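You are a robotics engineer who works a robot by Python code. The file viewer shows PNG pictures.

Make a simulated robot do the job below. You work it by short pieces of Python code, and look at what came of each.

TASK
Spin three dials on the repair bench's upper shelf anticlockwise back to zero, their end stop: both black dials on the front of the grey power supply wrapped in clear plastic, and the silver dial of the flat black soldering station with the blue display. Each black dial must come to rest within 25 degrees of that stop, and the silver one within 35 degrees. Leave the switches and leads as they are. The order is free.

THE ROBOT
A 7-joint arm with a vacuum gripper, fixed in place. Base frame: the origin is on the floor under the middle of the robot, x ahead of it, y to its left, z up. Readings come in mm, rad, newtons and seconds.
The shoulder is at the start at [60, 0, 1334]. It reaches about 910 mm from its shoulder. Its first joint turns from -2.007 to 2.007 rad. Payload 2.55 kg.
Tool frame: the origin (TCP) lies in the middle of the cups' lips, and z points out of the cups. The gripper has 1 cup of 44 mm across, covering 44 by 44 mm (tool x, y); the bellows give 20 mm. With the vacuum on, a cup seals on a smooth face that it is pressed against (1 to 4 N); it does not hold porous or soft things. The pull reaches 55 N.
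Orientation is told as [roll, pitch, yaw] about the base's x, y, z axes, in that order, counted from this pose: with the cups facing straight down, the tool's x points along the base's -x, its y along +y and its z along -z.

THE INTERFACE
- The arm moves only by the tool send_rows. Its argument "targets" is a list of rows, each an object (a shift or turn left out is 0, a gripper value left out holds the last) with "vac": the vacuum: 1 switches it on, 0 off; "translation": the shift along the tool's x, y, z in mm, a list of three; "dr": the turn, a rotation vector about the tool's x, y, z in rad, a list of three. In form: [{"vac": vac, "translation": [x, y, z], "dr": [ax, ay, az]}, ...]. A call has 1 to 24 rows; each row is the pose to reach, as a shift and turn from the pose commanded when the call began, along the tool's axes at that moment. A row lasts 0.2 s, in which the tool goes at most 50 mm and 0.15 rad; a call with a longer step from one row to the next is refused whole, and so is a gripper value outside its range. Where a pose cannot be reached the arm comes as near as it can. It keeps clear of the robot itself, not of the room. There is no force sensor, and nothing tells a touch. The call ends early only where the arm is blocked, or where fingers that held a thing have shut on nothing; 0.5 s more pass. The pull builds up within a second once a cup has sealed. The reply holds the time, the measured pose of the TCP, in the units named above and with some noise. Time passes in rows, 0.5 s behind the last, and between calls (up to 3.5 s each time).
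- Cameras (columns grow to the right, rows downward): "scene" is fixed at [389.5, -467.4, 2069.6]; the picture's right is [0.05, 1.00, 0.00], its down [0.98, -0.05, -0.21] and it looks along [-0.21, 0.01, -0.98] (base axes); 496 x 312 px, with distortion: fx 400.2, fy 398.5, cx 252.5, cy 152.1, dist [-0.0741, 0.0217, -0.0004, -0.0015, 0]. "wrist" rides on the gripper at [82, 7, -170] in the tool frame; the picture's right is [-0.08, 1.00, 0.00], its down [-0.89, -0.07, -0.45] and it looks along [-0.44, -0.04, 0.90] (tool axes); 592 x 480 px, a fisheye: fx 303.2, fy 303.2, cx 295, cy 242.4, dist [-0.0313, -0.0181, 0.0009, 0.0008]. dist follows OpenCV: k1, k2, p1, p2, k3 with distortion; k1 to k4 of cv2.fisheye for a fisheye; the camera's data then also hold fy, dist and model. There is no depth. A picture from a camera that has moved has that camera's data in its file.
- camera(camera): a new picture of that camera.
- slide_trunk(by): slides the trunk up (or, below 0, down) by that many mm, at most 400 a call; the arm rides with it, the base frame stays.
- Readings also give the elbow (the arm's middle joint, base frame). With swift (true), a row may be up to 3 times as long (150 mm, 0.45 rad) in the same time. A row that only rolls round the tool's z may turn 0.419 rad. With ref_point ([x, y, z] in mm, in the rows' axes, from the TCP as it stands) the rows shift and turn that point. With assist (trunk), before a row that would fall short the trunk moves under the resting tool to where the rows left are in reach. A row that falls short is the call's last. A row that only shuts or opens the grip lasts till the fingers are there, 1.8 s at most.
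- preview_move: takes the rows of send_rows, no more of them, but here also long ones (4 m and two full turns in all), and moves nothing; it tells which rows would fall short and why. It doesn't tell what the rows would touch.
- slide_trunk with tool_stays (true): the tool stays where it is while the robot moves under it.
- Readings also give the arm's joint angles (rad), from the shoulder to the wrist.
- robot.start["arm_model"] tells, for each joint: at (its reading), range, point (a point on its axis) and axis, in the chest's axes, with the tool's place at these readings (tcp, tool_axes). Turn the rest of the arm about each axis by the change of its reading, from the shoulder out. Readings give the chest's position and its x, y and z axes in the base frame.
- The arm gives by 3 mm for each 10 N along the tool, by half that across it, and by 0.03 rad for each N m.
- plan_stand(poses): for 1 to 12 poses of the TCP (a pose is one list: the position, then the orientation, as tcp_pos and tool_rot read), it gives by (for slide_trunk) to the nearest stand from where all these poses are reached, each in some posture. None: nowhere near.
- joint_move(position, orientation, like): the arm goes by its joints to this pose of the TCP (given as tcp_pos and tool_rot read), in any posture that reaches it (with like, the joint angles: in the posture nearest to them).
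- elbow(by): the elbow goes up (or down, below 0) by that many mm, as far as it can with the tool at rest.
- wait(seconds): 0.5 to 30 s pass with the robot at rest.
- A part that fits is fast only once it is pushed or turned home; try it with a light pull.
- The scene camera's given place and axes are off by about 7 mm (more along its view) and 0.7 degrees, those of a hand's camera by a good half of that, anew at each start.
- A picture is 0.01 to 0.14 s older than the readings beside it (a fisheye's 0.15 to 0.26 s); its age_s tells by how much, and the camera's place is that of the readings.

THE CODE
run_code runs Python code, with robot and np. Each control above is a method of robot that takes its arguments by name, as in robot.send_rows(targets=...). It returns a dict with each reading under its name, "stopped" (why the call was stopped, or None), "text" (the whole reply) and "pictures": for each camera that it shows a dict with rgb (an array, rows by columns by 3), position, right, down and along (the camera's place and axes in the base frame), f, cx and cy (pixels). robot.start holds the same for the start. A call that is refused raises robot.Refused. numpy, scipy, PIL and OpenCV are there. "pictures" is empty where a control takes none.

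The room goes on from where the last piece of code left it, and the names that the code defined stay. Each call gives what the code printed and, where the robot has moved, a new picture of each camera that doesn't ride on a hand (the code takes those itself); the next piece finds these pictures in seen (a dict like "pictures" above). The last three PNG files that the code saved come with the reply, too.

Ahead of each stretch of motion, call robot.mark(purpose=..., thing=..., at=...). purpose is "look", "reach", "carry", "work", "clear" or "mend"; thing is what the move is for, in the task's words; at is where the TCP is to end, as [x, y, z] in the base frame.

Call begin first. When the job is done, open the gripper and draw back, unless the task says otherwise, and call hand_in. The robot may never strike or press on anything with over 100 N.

Request:
begin()

```text
The code runs in /workdir/runs/start0.
time_s: 0.0
tcp_pos: [367.5, -223.0, 1207.9]
tool_rot: [-0.001, 0.001, -0.002]
joint angles: [0.63, 0.206, 0.003, 1.972, 0.0, 0.96, -0.628]
elbow: [143.4, -60.6, 1632.4]
trunk travel left (down, up): [-886.0, 104.0]
chest position: [-0.0, -0.4, 1333.1]
chest axes: [[1.0, 0.0, -0.0003], [0.0, 1.0, -0.0003], [0.0003, 0.0003, 1.0]]
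at 0 s; pictures: scene
```

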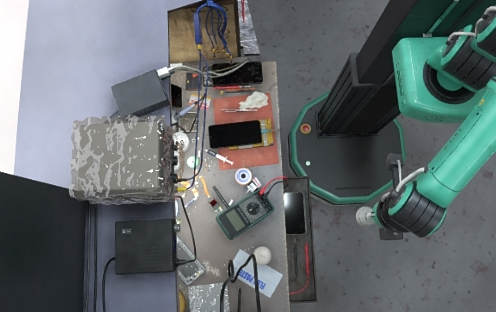

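```python
import cv2, json
from PIL import Image
s=robot.start
for k,v in s.items():
    if k!='pictures': print(k, v)
p=s['pictures']['scene']
print({k:v for k,v in p.items() if k!='rgb'})
Image.fromarray(p['rgb']).resize((1488,936),Image.LANCZOS).save('scene0.png')
r=robot.camera(camera='wrist')
w=r['pictures']['wrist']
print({k:v for k,v in w.items() if k!='rgb'})
Image.fromarray(w['rgb']).resize((1184,960),Image.LANCZOS).save('wrist0.png')
```

```text
stopped None
text time_s: 0.0
tcp_pos: [367.5, -223.0, 1207.9]
tool_rot: [-0.001, 0.001, -0.002]
joint angles: [0.63, 0.206, 0.003, 1.972, 0.0, 0.96, -0.628]
elbow: [143.4, -60.6, 1632.4]
trunk travel left (down, up): [-886.0, 104.0]
chest position: [-0.0, -0.4, 1333.1]
chest axes: [[1.0, 0.0, -0.0003], [0.0, 1.0, -0.0003], [0.0003, 0.0003, 1.0]]
time_s 0.0
tcp_pos [367.5, -223.0, 1207.9]
tool_rot [-0.001, 0.001, -0.002]
joint angles [0.63, 0.206, 0.003, 1.972, 0.0, 0.96, -0.628]
elbow [143.4, -60.6, 1632.4]
trunk travel left (down, up) [-886.0, 104.0]
chest position [-0.0, -0.4, 1333.1]
chest axes [[1.0, 0.0, -0.0003], [0.0, 1.0, -0.0003], [0.0003, 0.0003, 1.0]]
arm_model {'at': [0.62919, 0.20612, 0.00279, 1.97257, 0.0, 0.95993, -0.62919], 'range': [[-1.95477, 1.95477], [-0.31416, 2.70526], [-0.45379, 1.65806], [0.03491, 2.56563], [-2.86234, 2.86234], [-2.00713, 0.95993], [-3.00197, 3.00197]], 'point': [[59.6, -0.4, -99.8], [59.6, -0.4, 0.2], [85.5, -19.4, 153.8], [140.0, -59.2, 299.8], [223.7, -120.0, 271.1], [366.1, -223.7, 147.8], [366.2, -223.6, 77.8]], 'axis': [[0.0003, 0.0003, -1.0], [0.5885, 0.8085, 0.0004], [0.5885, 0.8085, 0.0004], [0.5885, 0.8085, 0.0004], [0.6626, -0.4819, -0.5734], [0.5885, 0.8085, 0.0004], [0.0004, 0.0002, -1.0]], 'slides': [False, False, False, False, False, False, False], 'tcp': [366.2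, -223.6, -125.2], 'tool_axes': [[-1.0, 0.0, -0.0004], [0.0, 1.0, 0.0002], [0.0004, 0.0002, -1.0]]}
{'position': array([ 389.5, -467.4, 2069.6]), 'right': array([0.0465, 0.9989, 0.    ]), 'down': array([ 0.9771, -0.0454, -0.2077]), 'along': array([-0.2074,  0.0096, -0.9782]), 'f': 400.2, 'cx': 252.5, 'cy': 152.1, 'fy': 398.5, 'dist': array([-0.0741,  0.0217, -0.0004, -0.0015,  0.    ]), 'model': 'radial', 'age_s': 0.032}
{'position': array([ 285.2, -215. , 1378.8]), 'right': array([7.920e-02, 9.969e-01, 9.000e-04]), 'down': array([ 0.8922, -0.0712,  0.446 ]), 'along': array([ 0.4447, -0.0345, -0.8951]), 'f': 303.2, 'cx': 295.0, 'cy': 242.4, 'fy': 303.2, 'dist': array([-0.0313, -0.0181,  0.0009,  0.0008]), 'model': 'fisheye', 'age_s': 0.213}
at 0 s; pictures: scene0.png, wrist0.png
```

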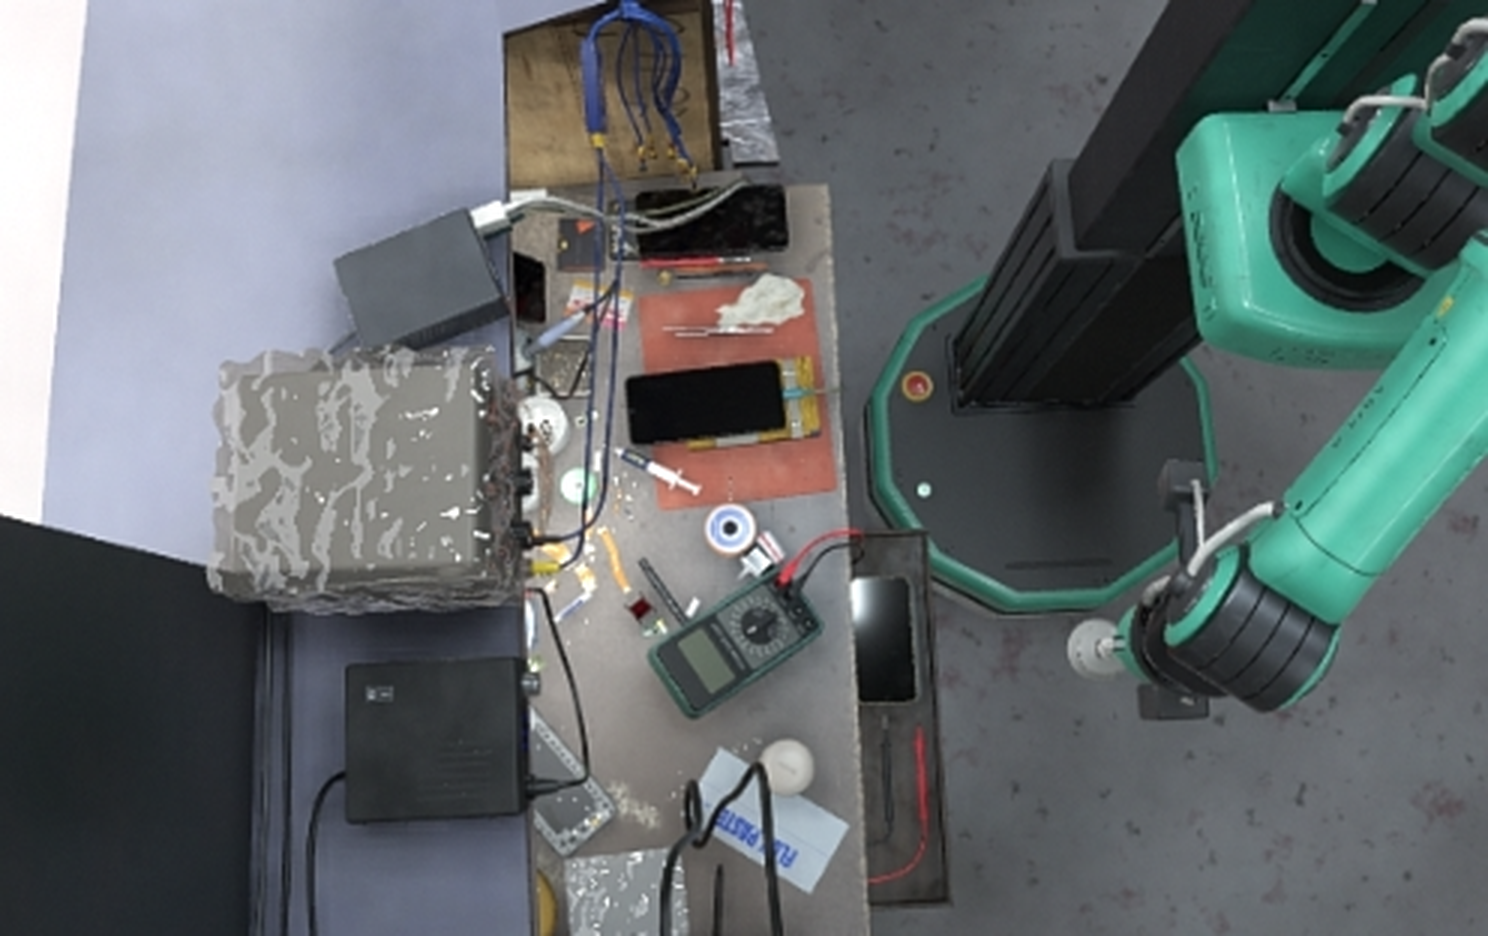

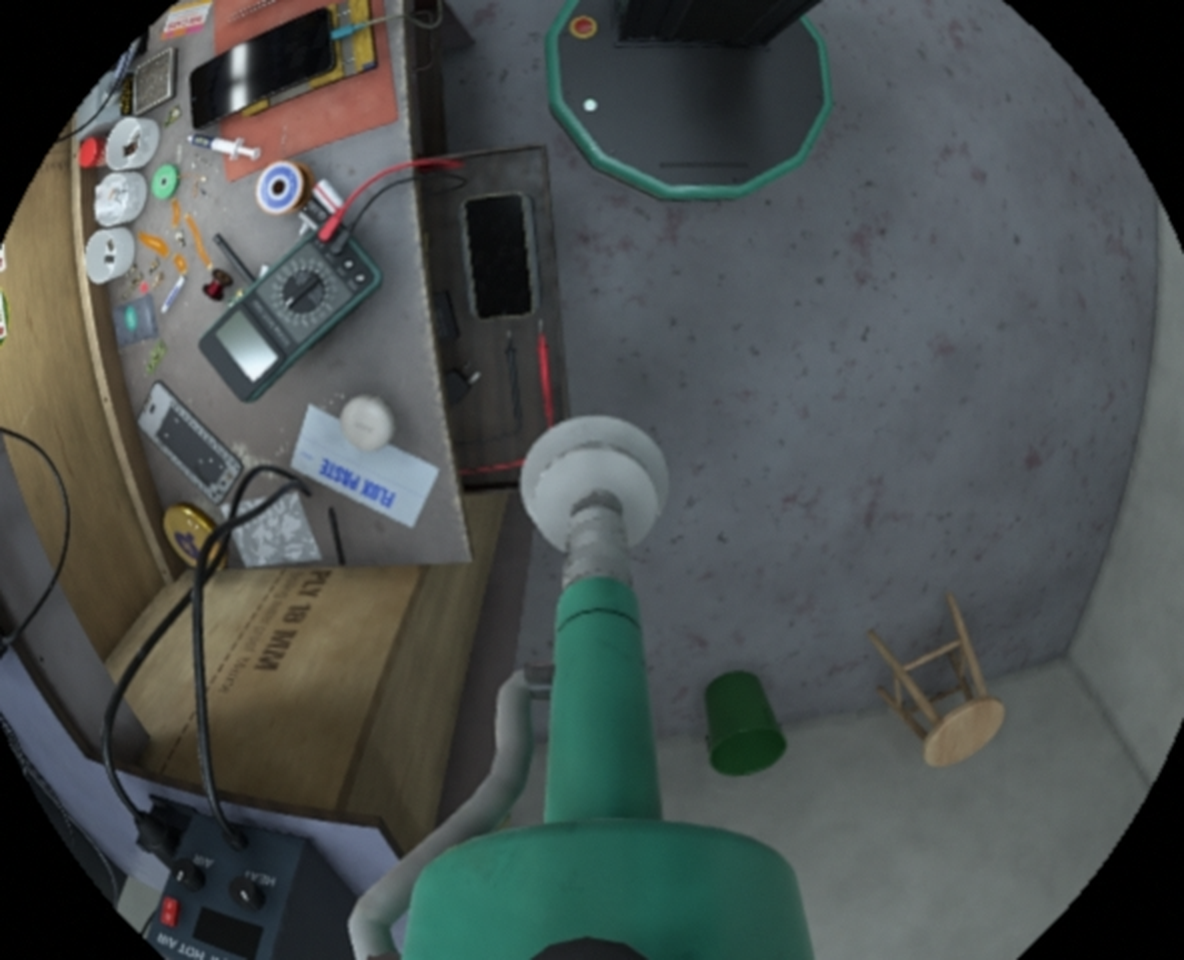

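```python
from scipy.spatial.transform import Rotation as Rot
def camR(c): return np.array([c['right'],c['down'],c['along']]).T
def Kmat(c): return np.array([[c['f'],0,c['cx']],[0,c.get('fy',c['f']),c['cy']],[0,0,1.]])
def ray(c,u,v):
    pt=np.array([[[u,v]]],float)
    if c['model']=='fisheye':
        x=(u-c['cx'])/c['f']; y=(v-c['cy'])/c['fy']; td=np.hypot(x,y); k=c['dist']; t=td
        for _ in range(30):
            f=t*(1+k[0]*t**2+k[1]*t**4+k[2]*t**6+k[3]*t**8)-td
            t-=f/(1+3*k[0]*t**2+5*k[1]*t**4+7*k[2]*t**6+9*k[3]*t**8)
        d=np.array([np.sin(t)*x/max(td,1e-9),np.sin(t)*y/max(td,1e-9),np.cos(t)])
    else:
        n=cv2.undistortPoints(pt,Kmat(c),np.array(c['dist']))[0,0]; d=np.array([n[0],n[1],1.])
    d=camR(c)@d
    return d/np.linalg.norm(d)
def proj(c,P):
    P=np.atleast_2d(np.array(P,float)); q=(P-np.array(c['position']))@camR(c)
    if c['model']=='fisheye':
        rr=np.hypot(q[:,0],q[:,1]); t=np.arctan2(rr,q[:,2]); k=c['dist']
        td=t*(1+k[0]*t**2+k[1]*t**4+k[2]*t**6+k[3]*t**8)
        return np.c_[c['cx']+c['f']*td*q[:,0]/np.maximum(rr,1e-9), c['cy']+c['fy']*td*q[:,1]/np.maximum(rr,1e-9)]
    return cv2.projectPoints(q,np.zeros(3),np.zeros(3),Kmat(c),np.array(c['dist']))[0][:,0]
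def tri(obs):
    A=np.zeros((3,3));b=np.zeros(3)
    for c,u,v in obs:
        d=ray(c,u,v);M=np.eye(3)-np.outer(d,d);A+=M;b+=M@np.array(c['position'])
    P=np.linalg.solve(A,b)
    return P,[np.round(proj(c,P)[0]-[u,v],1) for c,u,v in obs]
def onplane(c,u,v,ax,val):
    d=ray(c,u,v);o=np.array(c['position']);return o+d*(val-o[ax])/d[ax]
def crop(c,u0,v0,u1,v1,sc,name,gamma=1.0):
    im=c['rgb'][v0:v1,u0:u1]
    if gamma!=1: im=(255*(im/255.)**gamma).astype(np.uint8)
    Image.fromarray(im).resize(((u1-u0)*sc,(v1-v0)*sc),Image.BICUBIC).save(name)
S0=p;W0=w
def s3(u,v): return (S0,(u+.5)/3-.5,(v+.5)/3-.5)
def w2(c,u,v): return (c,(u+.5)/2-.5,(v+.5)/2-.5)
for n,a,b in [('spool',(730,527),(281,187)),('mm dial',(759,624),(303,292)),('paper',(849,826),(438,470)),('paper2',(811,892),(414,526)),('estop',(917,385),(583,27)),('led',(924,490),(590,105)),('cable',(757,764),(270,467)),('plug',(535,787),(3,645))]:
    print(n,tri([s3(*a),w2(W0,*b)]))
crop(S0,140,100,220,290,7,'c1.png',0.7)
```

```text
spool (array([ 212.37011148, -487.41095525,  871.08616411]), [array([0.2, 2.1]), array([-0.7, -3. ])])
mm dial (array([ 313.5482397 , -461.51871178,  907.02768468]), [array([0.6, 2. ]), array([-1.4, -3.1])])
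paper (array([ 508.39090756, -381.64971974,  865.88157042]), [array([1.1, 1.2]), array([-1.8, -1.7])])
paper2 (array([ 569.25185363, -421.07541473,  862.73040304]), [array([1.3, 1.3]), array([-2. , -1.7])])
estop (array([ -99.60516721, -194.59881018,  219.78425222]), [array([-0.7,  2. ]), array([ 0.7, -2.2])])
led (array([  79.90211825, -199.41924332,  266.76278318]), [array([0.1, 2.1]), array([-0.2, -2.4])])
cable (array([ 435.8121025 , -470.56640176, 1004.82808221]), [array([0.1, 0.2]), array([-0.2, -0.2])])
plug (array([ 441.30656783, -619.63571789, 1225.63371016]), [array([1.4, 3.2]), array([-3. , -4.2])])
at 0 s; pictures: c1.png
```

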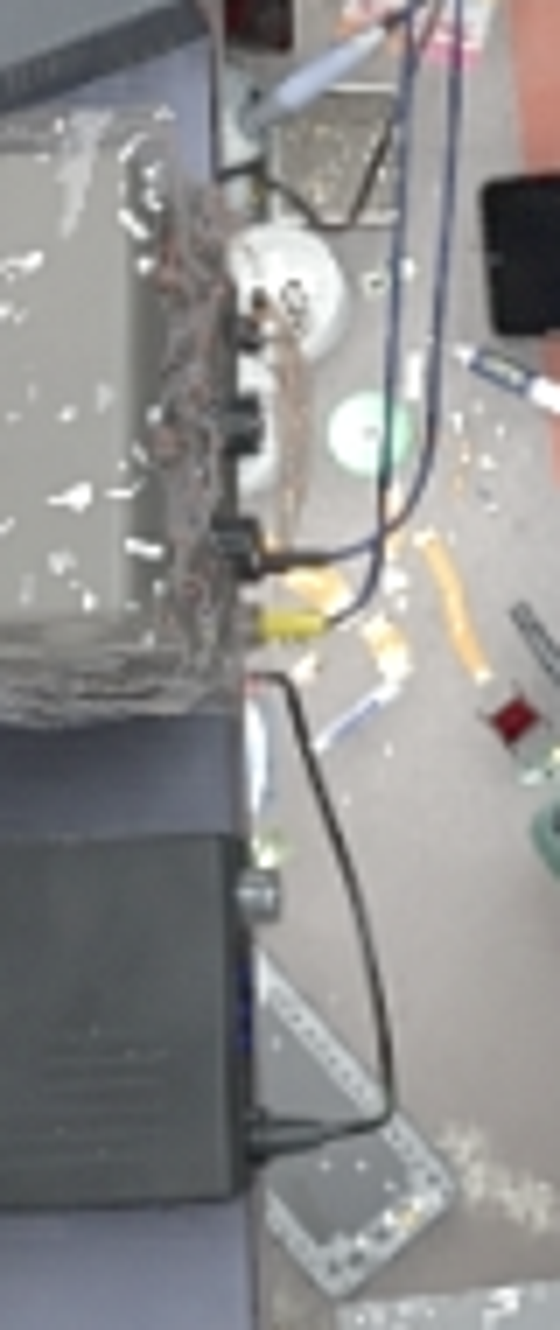

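```python
for n,(u,v) in dict(silver=(177,227.5),b1=(174,178),b2=(174.5,160.5),b3=(175,147)).items():
    print(n,[np.round(onplane(S0,u,v,2,z)) for z in (1200,1250,1300)])
R0=np.diag([-1.,1,-1])
def rpy2R(r): return Rot.from_euler('xyz',r).as_matrix()@R0
def R2rpy(R): return Rot.from_matrix(R@R0.T).as_euler('xyz')
cur=dict(s)
def pose(r=None):
    r=r or cur
    return np.array(r['tcp_pos'],float), rpy2R(r['tool_rot'])
def Rface(roll=0,pitch=0,yaw=0):
    # tool z to -y, tool x up; roll about tool z; pitch>0 points down; yaw about base z
    B=np.array([[0,0,1.],[-1,0,0],[0,-1,0]]).T
    return Rot.from_euler('z',yaw).as_matrix()@Rot.from_euler('x',pitch).as_matrix()@B@Rot.from_euler('z',roll).as_matrix()
def row(P0,Rr0,P,R,vac=None):
    d={'translation':[float(x) for x in Rr0.T@(np.array(P)-P0)],'dr':[float(x) for x in Rot.from_matrix(Rr0.T@R).as_rotvec()]}
    if vac is not None: d['vac']=vac
    return d
P0,Rr0=pose()
print(Rface(0,0.2))
for P,R in [([320,-480,1280],Rface()),([320,-480,1280],Rface(0,0.2)),([370,-520,1270],Rface()),([370,-610,1250],Rface()),([230,-610,1280],Rface()),([230,-560,1280],Rface())]:
    r=robot.preview_move(targets=[row(P0,Rr0,P,R)])
    print(P,R2rpy(R).round(3),r['text'])
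```

```text
silver [array([ 364., -628., 1200.]), array([ 365., -619., 1250.]), array([ 367., -610., 1300.])]
b1 [array([ 255., -634., 1200.]), array([ 263., -624., 1250.]), array([ 271., -615., 1300.])]
b2 [array([ 216., -632., 1200.]), array([ 226., -623., 1250.]), array([ 236., -613., 1300.])]
b3 [array([ 185., -631., 1200.]), array([ 197., -622., 1250.]), array([ 209., -612., 1300.])]
[[ 0.         -1.          0.        ]
 [-0.19866933  0.         -0.98006658]
 [ 0.98006658  0.         -0.19866933]]
solution.py:74: UserWarning: Gimbal lock detected. Setting third angle to zero since it is not possible to uniquely determine all angles.
[320, -480, 1280] [-1.571  1.571  0.   ] would fall short: row 1 (row 1: joint 6 at its end (1 is at the shoulder); short by 267.0 mm and 2.059 rad; another posture of the arm reaches the last pose; with assist the robot looks for a place from which the rows are in reach)
[320, -480, 1280] [0.    1.371 1.571] would fall short: row 1 (row 1: joint 6 at its end (1 is at the shoulder); short by 266.0 mm and 1.937 rad; another posture of the arm reaches the last pose; with assist the robot looks for a place from which the rows are in reach)
[370, -520, 1270] [-1.571  1.571  0.   ] would fall short: row 1 (row 1: joint 6 at its end (1 is at the shoulder); short by 299.0 mm and 2.059 rad; another posture of the arm reaches the last pose; with assist the robot looks for a place from which the rows are in reach)
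[370, -610, 1250] [-1.571  1.571  0.   ] would fall short: row 1 (row 1: joint 6 at its end (1 is at the shoulder); short by 384.0 mm and 2.059 rad; another posture of the arm reaches the last pose; with assist the robot looks for a place from which the rows are in reach)
[230, -610, 1280] [-1.571  1.571  0.   ] would fall short: row 1 (row 1: joint 6 at its end (1 is at the shoulder); short by 410.0 mm and 2.042 rad; another posture of the arm reaches the last pose; with assist the robot looks for a place from which the rows are in reach)
[230, -560, 1280] [-1.571  1.571  0.   ] would fall short: row 1 (row 1: joint 6 at its end (1 is at the shoulder); short by 365.0 mm and 2.042 rad; another posture of the arm reaches the last pose; with assist the robot looks for a place from which the rows are in reach)
at 0 s; pictures: scene
```

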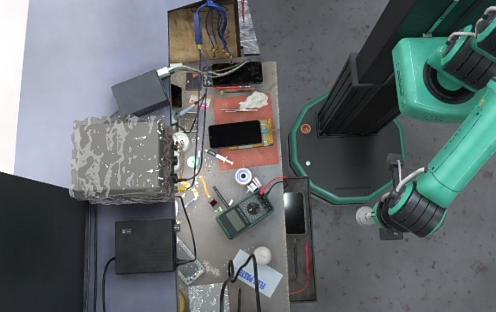

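```python
import warnings; warnings.filterwarnings('ignore')
from scipy.optimize import least_squares
am=s['arm_model']; AT=np.array(am['at']); RG=np.array(am['range']); PT=np.array(am['point']); AX=np.array(am['axis']); AX/=np.linalg.norm(AX,axis=1)[:,None]
TA=np.array(am['tool_axes']).T
def fk(q,chest=None,allp=False):
    chest=np.array(cur['chest position'] if chest is None else chest)
    R=np.eye(3);t=np.zeros(3);pts=[]
    for i in range(7):
        pts.append(R@PT[i]+t+chest)
        Ri=Rot.from_rotvec(AX[i]*(q[i]-AT[i])).as_matrix()
        t=t+R@(PT[i]-Ri@PT[i]);R=R@Ri
    P=R@np.array(am['tcp'])+t+chest
    return (P,R@TA,np.array(pts)) if allp else (P,R@TA)
def ik(P,R,q0,chest=None,w=0.3):
    q0=np.clip(q0,RG[:,0]+1e-4,RG[:,1]-1e-4)
    def f(q):
        p,r=fk(q,chest);return np.r_[p-P,300*Rot.from_matrix(r.T@R).as_rotvec(),w*(q-q0)]
    o=least_squares(f,q0,bounds=(RG[:,0],RG[:,1]))
    return o.x,np.linalg.norm(o.fun[:6])
rng=np.random.default_rng(0)
for cz in (1333,1200,1100):
  print('chest',cz)
  for P,R in [([320,-480,1280],Rface()),([370,-610,1250],Rface()),([230,-610,1280],Rface())]:
    sols=[]
    for q0 in ([0.63,0.2,0,2,1.5,-1,0],[0.63,0.2,0,2,-1.5,-1,0],[0.63,0.2,0,2,0,-1,0],[0.63,0.2,0,2,2,.8,0],[0.63,0.2,0,2,-2,.8,0]):
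        q,e=ik(np.array(P,float),R,np.array(q0,float),[0,0,cz])
        if e<1 and not any(np.abs(q-x).max()<.3 for x in sols): sols.append(q)
    print(P,[ (q.round(2).tolist(), fk(q,[0,0,cz],True)[2][3].round().tolist()) for q in sols])
```

```text
chest 1333
[320, -480, 1280] [([0.67, 0.28, 0.56, 1.93, 0.93, -1.34, 2.85], [204.0, -115.0, 1562.0])]
[370, -610, 1250] [([0.83, 0.74, 0.3, 1.54, 0.83, -1.17, 2.74], [235.0, -191.0, 1498.0]), ([0.83, 0.27, 1.49, 0.48, -2.17, 0.96, -0.7], [187.0, -139.0, 1420.0])]
[230, -610, 1280] [([1.1, 0.48, 0.36, 1.88, 0.51, -1.19, 2.94], [155.0, -190.0, 1552.0]), ([1.1, -0.09, 1.38, 1.16, -2.56, 0.96, -0.36], [126.0, -131.0, 1499.0])]
chest 1200
[320, -480, 1280] [([0.67, 0.03, 0.33, 2.05, 1.04, -1.14, 2.53], [133.0, -59.0, 1491.0])]
[370, -610, 1250] [([0.83, 0.49, 0.2, 1.63, 0.94, -1.0, 2.51], [195.0, -148.0, 1437.0]), ([0.83, 0.28, 0.63, 1.34, -2.17, 0.96, -0.7], [187.0, -139.0, 1420.0])]
[230, -610, 1280] [([1.1, 0.2, 0.23, 1.93, 0.62, -0.9, 2.73], [118.0, -117.0, 1481.0]), ([1.1, 0.24, 0.17, 1.96, -2.53, 0.9, -0.41], [119.0, -118.0, 1482.0])]
chest 1100
[320, -480, 1280] [([0.67, -0.04, 0.12, 2.03, 1.19, -1.01, 2.22], [92.0, -27.0, 1410.0])]
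[370, -610, 1250] [([0.83, 0.39, 0.08, 1.6, 1.09, -0.87, 2.24], [170.0, -120.0, 1369.0]), ([0.83, 0.45, -0.04, 1.67, -2.05, 0.87, -0.89], [170.0, -121.0, 1371.0])]
[230, -610, 1280] [([1.1, 0.08, 0.15, 1.84, 0.81, -0.67, 2.45], [97.0, -75.0, 1401.0]), ([1.1, 0.16, 0.0, 1.93, -2.34, 0.68, -0.67], [98.0, -76.0, 1404.0])]
at 0 s; pictures: none, as the robot has not moved
```

```python
Pg=np.array([360,-490,1255.]);Rg=Rface(-0.1)
qg,e=ik(Pg,Rg,np.array([0.67,0.4,0.4,1.9,0.93,-1.3,2.7]))
print(qg.round(3),e,R2rpy(Rg), np.abs(rpy2R(R2rpy(Rg))-Rg).max())
q0=np.array(cur['joint angles'])
for t in np.linspace(0,1,11):
    P,R,pts=fk(q0+(qg-q0)*t,None,True)
    print(P.round(),(P+R@[82,7,-170]).round(),pts[5].round())
```

```text
[ 0.624  0.499  0.428  1.843  0.98  -1.358  2.735] 8.913998995304962e-05 [1.57079633 1.47079633 3.14159265] 1.942890293094024e-16
[ 366. -224. 1208.] [ 284. -217. 1378.] [ 366. -224. 1481.]
[ 419. -241. 1190.] [ 318. -194. 1342.] [ 370. -227. 1459.]
[ 465. -264. 1181.] [ 362. -179. 1315.] [ 374. -229. 1436.]
[ 500. -295. 1178.] [ 412. -178. 1298.] [ 376. -231. 1413.]
[ 521. -331. 1180.] [ 457. -193. 1292.] [ 377. -231. 1390.]
[ 527. -370. 1186.] [ 488. -222. 1297.] [ 377. -231. 1367.]
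[ 517. -409. 1194.] [ 499. -259. 1307.] [ 376. -230. 1344.]
[ 492. -445. 1205.] [ 487. -295. 1320.] [ 374. -228. 1321.]
[ 455. -472. 1219.] [ 455. -320. 1332.] [ 370. -225. 1299.]
[ 410. -488. 1235.] [ 410. -329. 1338.] [ 366. -221. 1277.]
[ 360. -490. 1255.] [ 361. -320. 1337.] [ 360. -217. 1255.]
at 0 s; pictures: none, as the robot has not moved
```

```python
for n,uv in dict(corner=(385,820),inner=(150,795),cab1=(235,840),cab2=(140,820),cabmid=(200,700),benchcorner=(470,560)).items():
    print(n,[onplane(*w2(W0,*uv),2,z).round().tolist() for z in (860,1100,1200,1230)])
```

```text
corner [[1149.0, -634.0, 860.0], [750.0, -440.0, 1100.0], [583.0, -359.0, 1200.0], [533.0, -335.0, 1230.0]]
inner [[1253.0, -1305.0, 860.0], [805.0, -800.0, 1100.0], [619.0, -590.0, 1200.0], [563.0, -527.0, 1230.0]]
cab1 [[1361.0, -1095.0, 860.0], [863.0, -688.0, 1100.0], [656.0, -518.0, 1200.0], [594.0, -467.0, 1230.0]]
cab2 [[1431.0, -1496.0, 860.0], [901.0, -904.0, 1100.0], [680.0, -657.0, 1200.0], [614.0, -582.0, 1230.0]]
cabmid [[869.0, -875.0, 860.0], [599.0, -570.0, 1100.0], [486.0, -443.0, 1200.0], [453.0, -404.0, 1230.0]]
benchcorner [[620.0, -367.0, 860.0], [465.0, -297.0, 1100.0], [400.0, -267.0, 1200.0], [381.0, -259.0, 1230.0]]
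at 0 s; pictures: none, as the robot has not moved
```

```python
Pg=np.array([228,-500,1255.]);Rg=Rface(-0.15)
qg,e=ik(Pg,Rg,np.array([0.9,0.25,0.4,2.0,0.7,-1.3,2.7]))
print(qg.round(3),e,R2rpy(Rg))
for t in np.linspace(0,1,11):
    P,R,pts=fk(q0+(qg-q0)*t,None,True)
    print(P.round(),(P+R@[82,7,-170]).round(),pts[5].round())
print(robot.plan_stand(poses=[list(Pg)+list(R2rpy(Rg)),[228,-620,1255]+list(R2rpy(Rg)),[365,-620,1240]+list(R2rpy(Rg))])['text'])
```

```text
[ 0.931  0.306  0.546  2.106  0.648 -1.424  2.881] 0.00017420754355153853 [1.57079633 1.42079633 3.14159265]
[ 366. -224. 1208.] [ 284. -217. 1378.] [ 366. -224. 1481.]
[ 400. -250. 1186.] [ 303. -199. 1340.] [ 358. -232. 1455.]
[ 425. -281. 1171.] [ 333. -190. 1308.] [ 348. -239. 1429.]
[ 441. -318. 1163.] [ 368. -194. 1286.] [ 336. -244. 1404.]
[ 443. -358. 1161.] [ 398. -215. 1276.] [ 323. -247. 1379.]
[ 433. -399. 1165.] [ 415. -248. 1277.] [ 309. -248. 1356.]
[ 409. -436. 1173.] [ 412. -286. 1287.] [ 294. -248. 1333.]
[ 374. -468. 1187.] [ 387. -320. 1302.] [ 278. -245. 1312.]
[ 329. -491. 1205.] [ 344. -341. 1318.] [ 262. -241. 1291.]
[ 279. -502. 1228.] [ 290. -344. 1331.] [ 245. -235. 1272.]
[ 228. -500. 1255.] [ 233. -330. 1337.] [ 228. -227. 1255.]
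by: 0.0
at 0 s; pictures: scene
```

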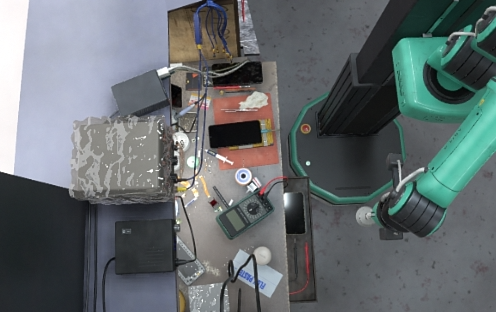

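```python
robot.mark(purpose='reach',thing='black dials of the power supply',at=[float(x) for x in Pg])
r=robot.joint_move(position=[float(x) for x in Pg],orientation=[float(x) for x in R2rpy(Rg)],like=[float(x) for x in qg])
print(r['text']);cur=r
def wr():
    global cur
    r=robot.camera(camera='wrist'); c=r['pictures']['wrist']
    if 'tcp_pos' in r: c['tcp']=np.array(r['tcp_pos']); c['R']=rpy2R(r['tool_rot'])
    return c
W1=wr()
print({k:v for k,v in W1.items() if k!='rgb'})
crop(W1,0,0,592,480,2,'w1.png')
```

```text
time_s: 4.8
tcp_pos: [227.2, -500.2, 1254.0]
tool_rot: [1.57, 1.42, 3.14]
joint angles: [0.935, 0.25, 0.641, 2.047, 0.646, -1.407, 2.868]
elbow: [166.9, -145.1, 1554.8]
trunk travel left (down, up): [-886.0, 104.0]
chest position: [0.7, 0.2, 1334.0]
chest axes: [[1.0, 0.0, -0.0001], [0.0, 1.0, 0.0001], [0.0001, -0.0001, 1.0]]
{'position': array([ 233.6, -330.8, 1337.1]), 'right': array([-0.9972, -0.0015,  0.0744]), 'down': array([-0.0673,  0.4462, -0.8925]), 'along': array([-0.0319, -0.8949, -0.4451]), 'f': 303.2, 'cx': 295.0, 'cy': 242.4, 'fy': 303.2, 'dist': array([-0.0313, -0.0181,  0.0009,  0.0008]), 'model': 'fisheye', 'age_s': 0.208}
at 5 s; pictures: scene, w1.png
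```

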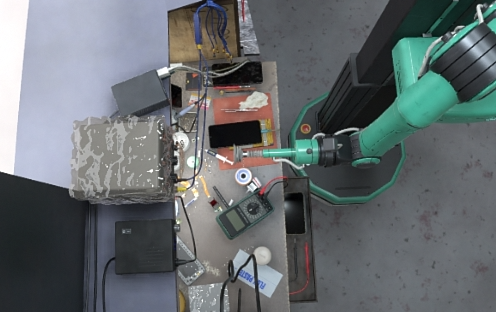

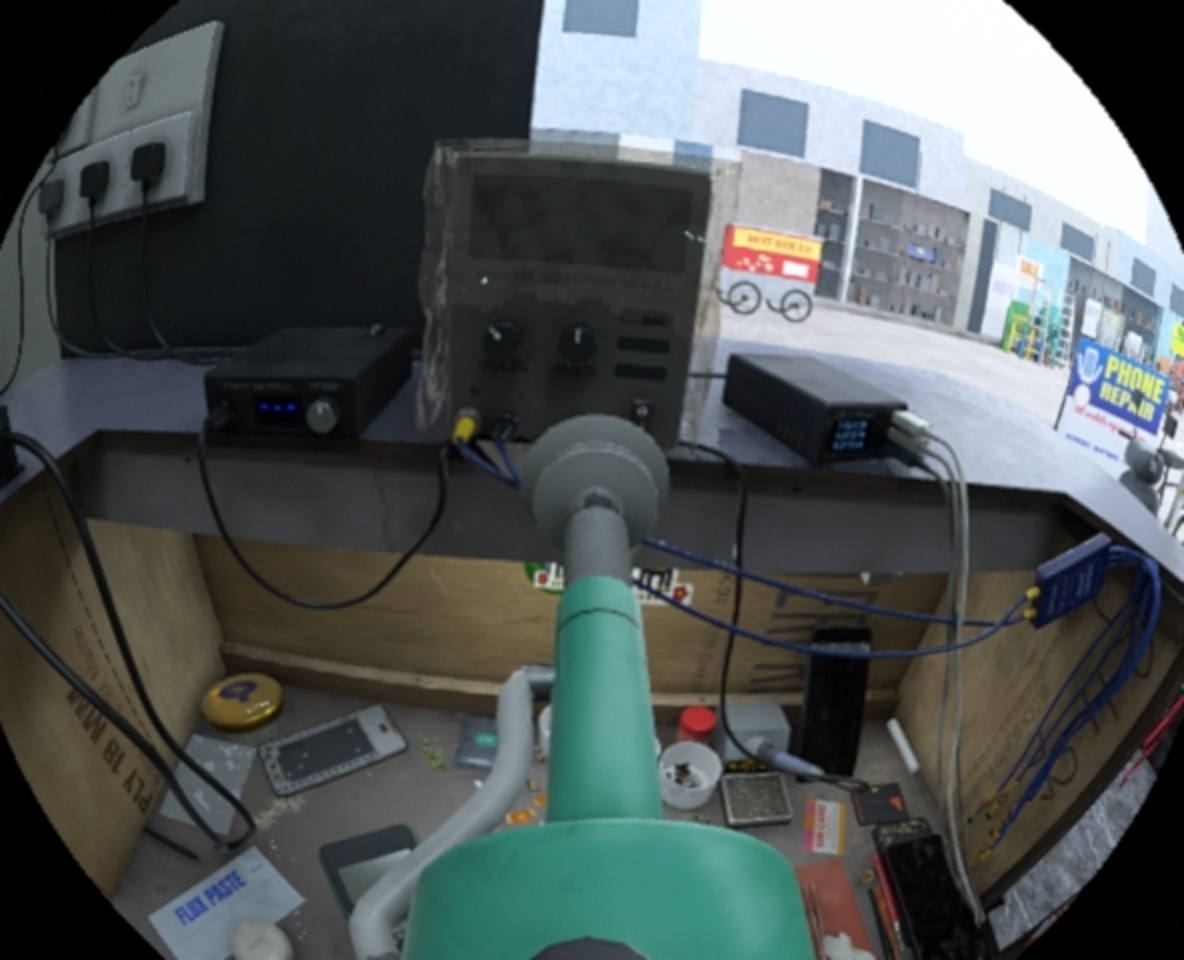

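```python
def avg(cam,n=8):
    cs=[robot.camera(camera=cam) for _ in range(n)]
    c=dict(cs[-1]['pictures'][cam])
    c['rgbf']=np.mean([x['pictures'][cam]['rgb'].astype(float) for x in cs],0)
    c['rgb']=c['rgbf'].round().astype(np.uint8)
    for k in ('position','right','down','along'): c[k]=np.mean([x['pictures'][cam][k] for x in cs],0)
    c['last']=cs[-1]['text']
    return c
def crop(c,u0,v0,u1,v1,sc,name,gamma=1.0,gain=1.0):
    im=c.get('rgbf',c['rgb'])[v0:v1,u0:u1].astype(np.float32)
    im=cv2.resize(im,None,fx=sc,fy=sc,interpolation=cv2.INTER_CUBIC)
    im=(255*np.clip(im*gain/255.,0,1)**gamma).astype(np.uint8)
    if name: Image.fromarray(im).save(name)
    return im
W1=avg('wrist');S1=avg('scene');print(W1['last'])
crop(W1,215,130,355,240,8,'a.png',0.7,2);crop(W1,95,170,195,235,10,'b.png',0.7,1.5);crop(S1,155,130,275,245,8,'c.png',0.7);
```

```text
taken
at 5 s; pictures: a.png, b.png, c.png
```

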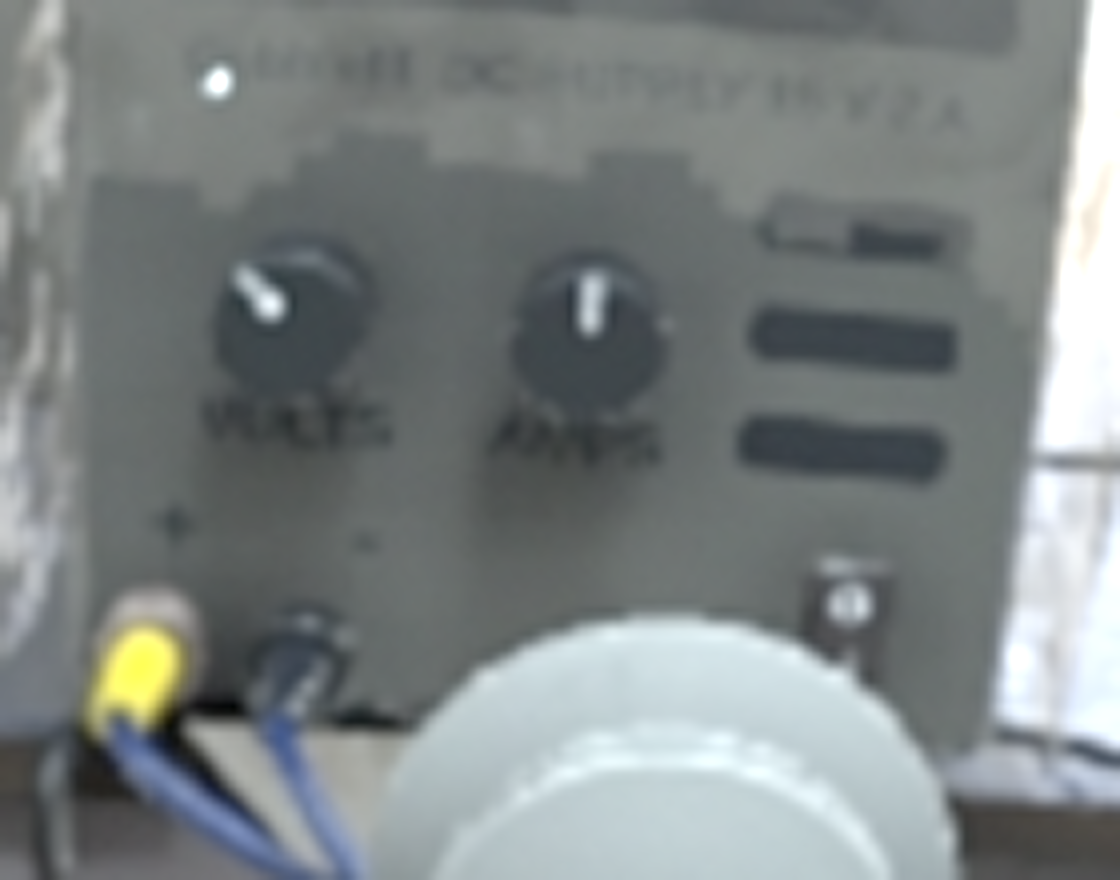

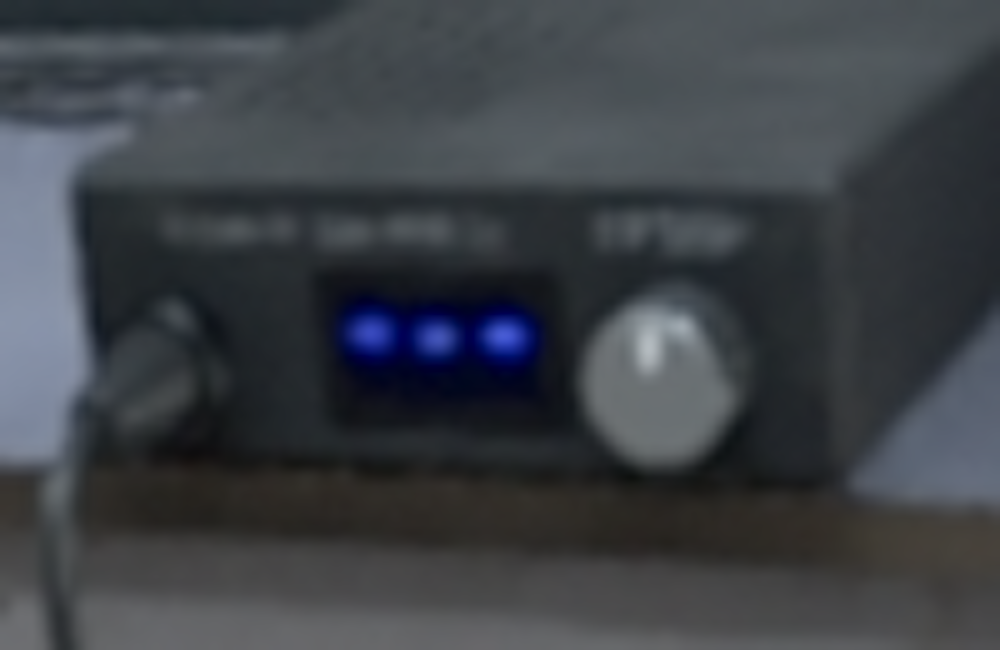

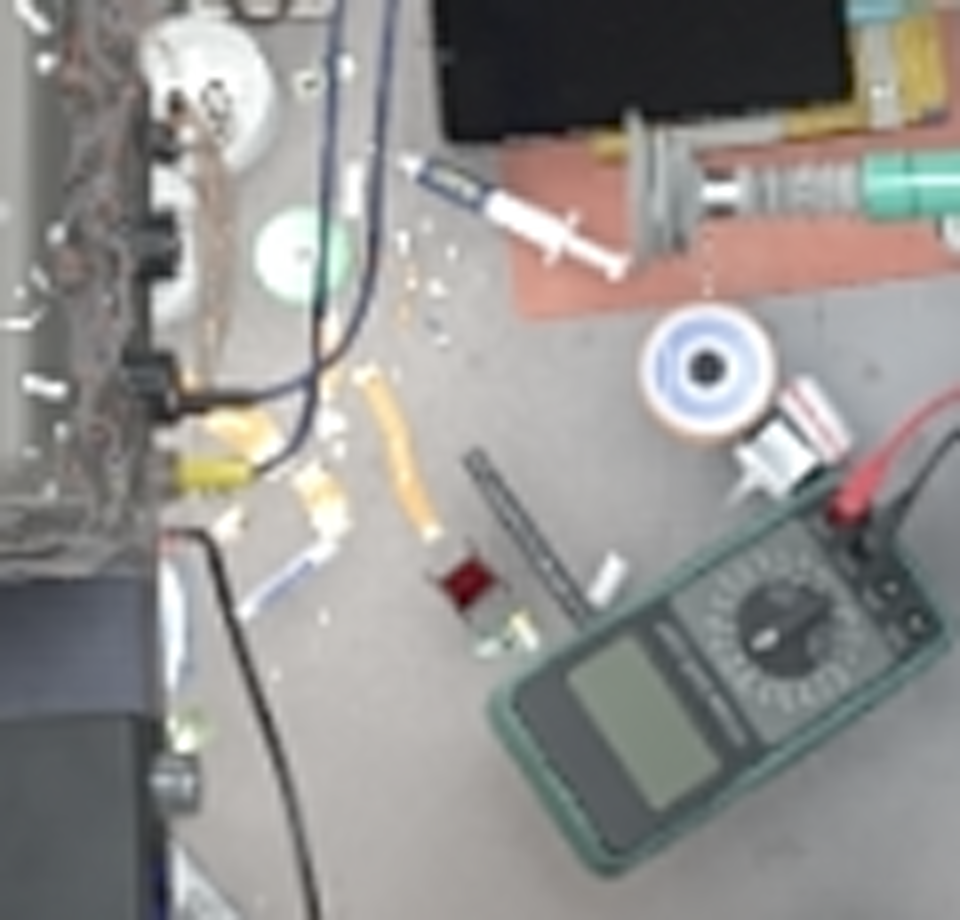

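```python
def cp(c,u0,v0,sc,x,y): return (c,u0+(x+.5)/sc-.5,v0+(y+.5)/sc-.5)
A=lambda x,y:cp(W1,215,130,8,x,y); B=lambda x,y:cp(W1,95,170,10,x,y); C=lambda x,y:cp(S1,155,130,8,x,y)
print('volts',tri([A(283,325),C(172,375)]))
print('amps',tri([A(589,340),C(174,242)]))
print('silver',tri([B(657,385),C(200,783)]))
print('yellow',tri([A(122,712),C(250,471)]))
P,R=pose()
print('cup scene',proj(S1,P),C(631,188)[1:])
th=np.linspace(0,2*np.pi,60)
rim=P+ (R@np.c_[22*np.cos(th),22*np.sin(th),0*th].T).T
def overlay(c,box,sc,name,curves,gamma=0.7,gain=1.):
    im=np.ascontiguousarray(crop(c,*box,sc,None,gamma,gain))
    for cv,col in curves:
        uv=(proj(c,cv)-box[:2]+.5)*sc-.5
        for x in uv: cv2.circle(im,(int(round(x[0])),int(round(x[1]))),1,col,-1)
    Image.fromarray(im).save(name)
overlay(W1,(245,190,350,300),8,'a.png',[(rim,(255,0,0))])
overlay(S1,(220,135,280,175),16,'c.png',[(rim,(255,0,0)),(np.array([P-R[:,2]*k for k in range(0,100,2)]),(0,0,255))])
```

```text
volts (array([ 267.93110159, -615.04945806, 1270.88761126]), [array([ 4.7, -0.8]), array([0.5, 2.2])])
amps (array([ 232.3795302 , -614.91969464, 1270.92406468]), [array([ 3.4, -0.5]), array([0.1, 1.6])])
silver (array([ 367.46560575, -616.35805386, 1226.42763565]), [array([ 3. , -0.7]), array([0.8, 1.5])])
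yellow (array([ 286.24436338, -603.16596726, 1223.94199434]), [array([ 3.6, -0.7]), array([0.5, 1.6])])
cup scene [[233.09018704 157.99928588]] (233.4375, 153.0625)
at 5 s; pictures: a.png, c.png
```

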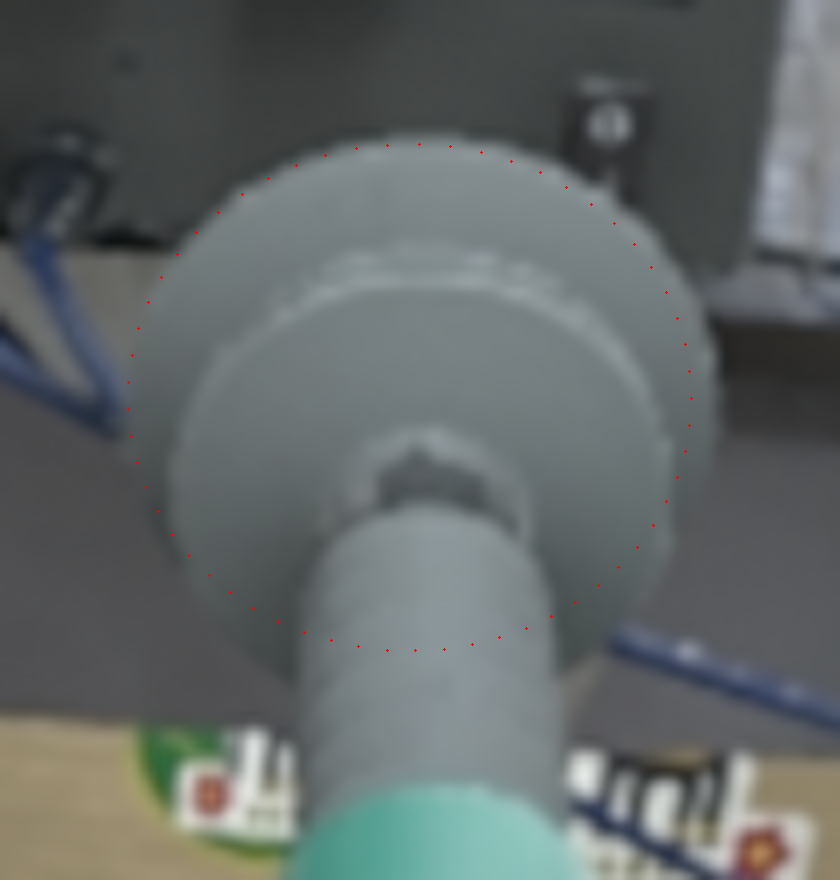

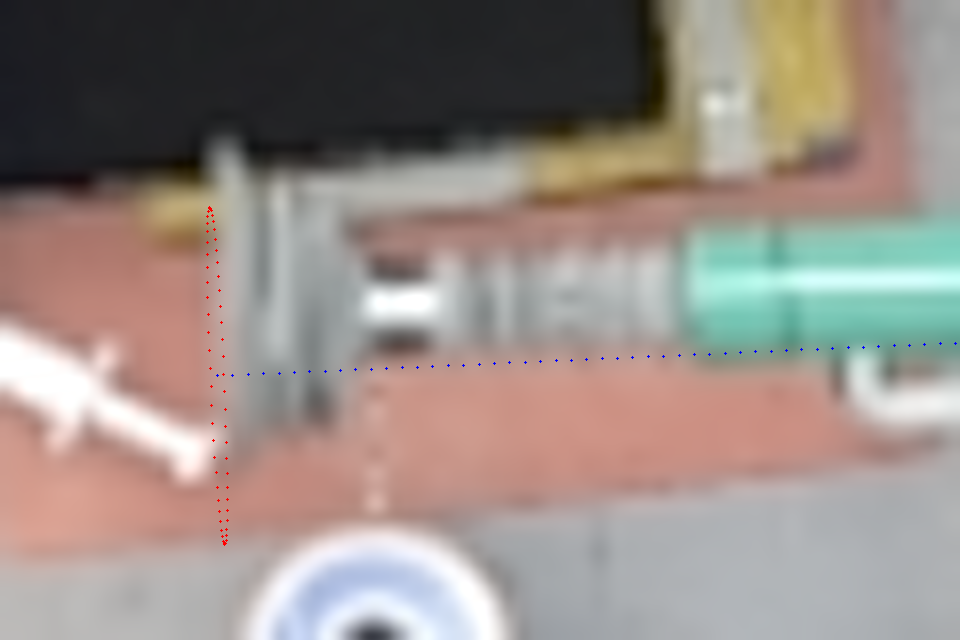

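```python
def Cc(x,y):
    c,u,v=C(x,y);return (c,u-0.2,v+4.4)
def Ac(x,y):
    c,u,v=A(x,y);return (c,u-1.3,v)
def Bc(x,y):
    c,u,v=B(x,y);return (c,u-1.3,v)
Dv=tri([Ac(283,325),Cc(172,375)]);Da=tri([Ac(589,340),Cc(174,242)]);Ds=tri([Bc(657,385),Cc(200,783)])
print(Dv,Da,Ds,sep='\n')
cmdP,cmdR=Pg.copy(),Rg.copy()
def ease(t): return t*t*(3-2*t)
def send(path,vac=None,preview=False):
    global cur,cmdP,cmdR
    rows=[row(cmdP,cmdR,P,R,vac) for P,R in path]
    if preview: return robot.preview_move(targets=rows)['text']
    r=robot.send_rows(targets=rows);cur=r
    cmdP,cmdR=np.array(path[-1][0],float),path[-1][1]
    print(r['text']);
    if r['stopped']: print('STOPPED',r['stopped'])
    return r
def line(P,R,n,P0=None,Ra=None):
    P0=cmdP if P0 is None else P0; Ra=cmdR if Ra is None else Ra
    rv=Rot.from_matrix(Ra.T@R).as_rotvec()
    return [(P0+(np.array(P)-P0)*ease(t),Ra@Rot.from_rotvec(rv*ease(t)).as_matrix()) for t in np.arange(1,n+1)/n]
T=np.array([Da[0][0],-600,Da[0][2]])
robot.mark(purpose='reach',thing='black AMPS dial of the power supply',at=[float(T[0]),-615.,float(T[2])])
send(line(T,cmdR,7))
W2=avg('wrist');S2=avg('scene');W2['tcp'],W2['R']=pose()
crop(W2,0,0,592,480,2,'w.png',0.8);crop(W2,190,170,370,320,6,'a.png',0.7,2);crop(S2,155,135,215,195,14,'c.png',0.7);
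```

```text
(array([ 273.05561775, -616.53925361, 1269.62994697]), [array([ 0.9, -0.1]), array([0.1, 0.5])])
(array([ 237.38078464, -615.97311592, 1269.7520987 ]), [array([-0.6,  0.1]), array([-0. , -0.3])])
(array([ 373.7184165 , -618.75970223, 1224.51178445]), [array([ 0.3, -0.1]), array([0.1, 0.2])])
time_s: 7.0
tcp_pos: [238.5, -599.6, 1269.9]
tool_rot: [1.568, 1.418, 3.138]
joint angles: [1.072, 0.396, 0.541, 1.78, 0.539, -1.201, 2.773]
elbow: [161.0, -179.6, 1541.3]
joints allow a turn about the tool's z of: [0.175, -5.76]
trunk travel left (down, up): [-886.0, 104.0]
chest position: [0.6, -0.3, 1334.0]
chest axes: [[1.0, 0.0, 0.0], [0.0, 1.0, 0.0004], [0.0, -0.0004, 1.0]]
at 7 s; pictures: scene, w.png, a.png, c.png
```

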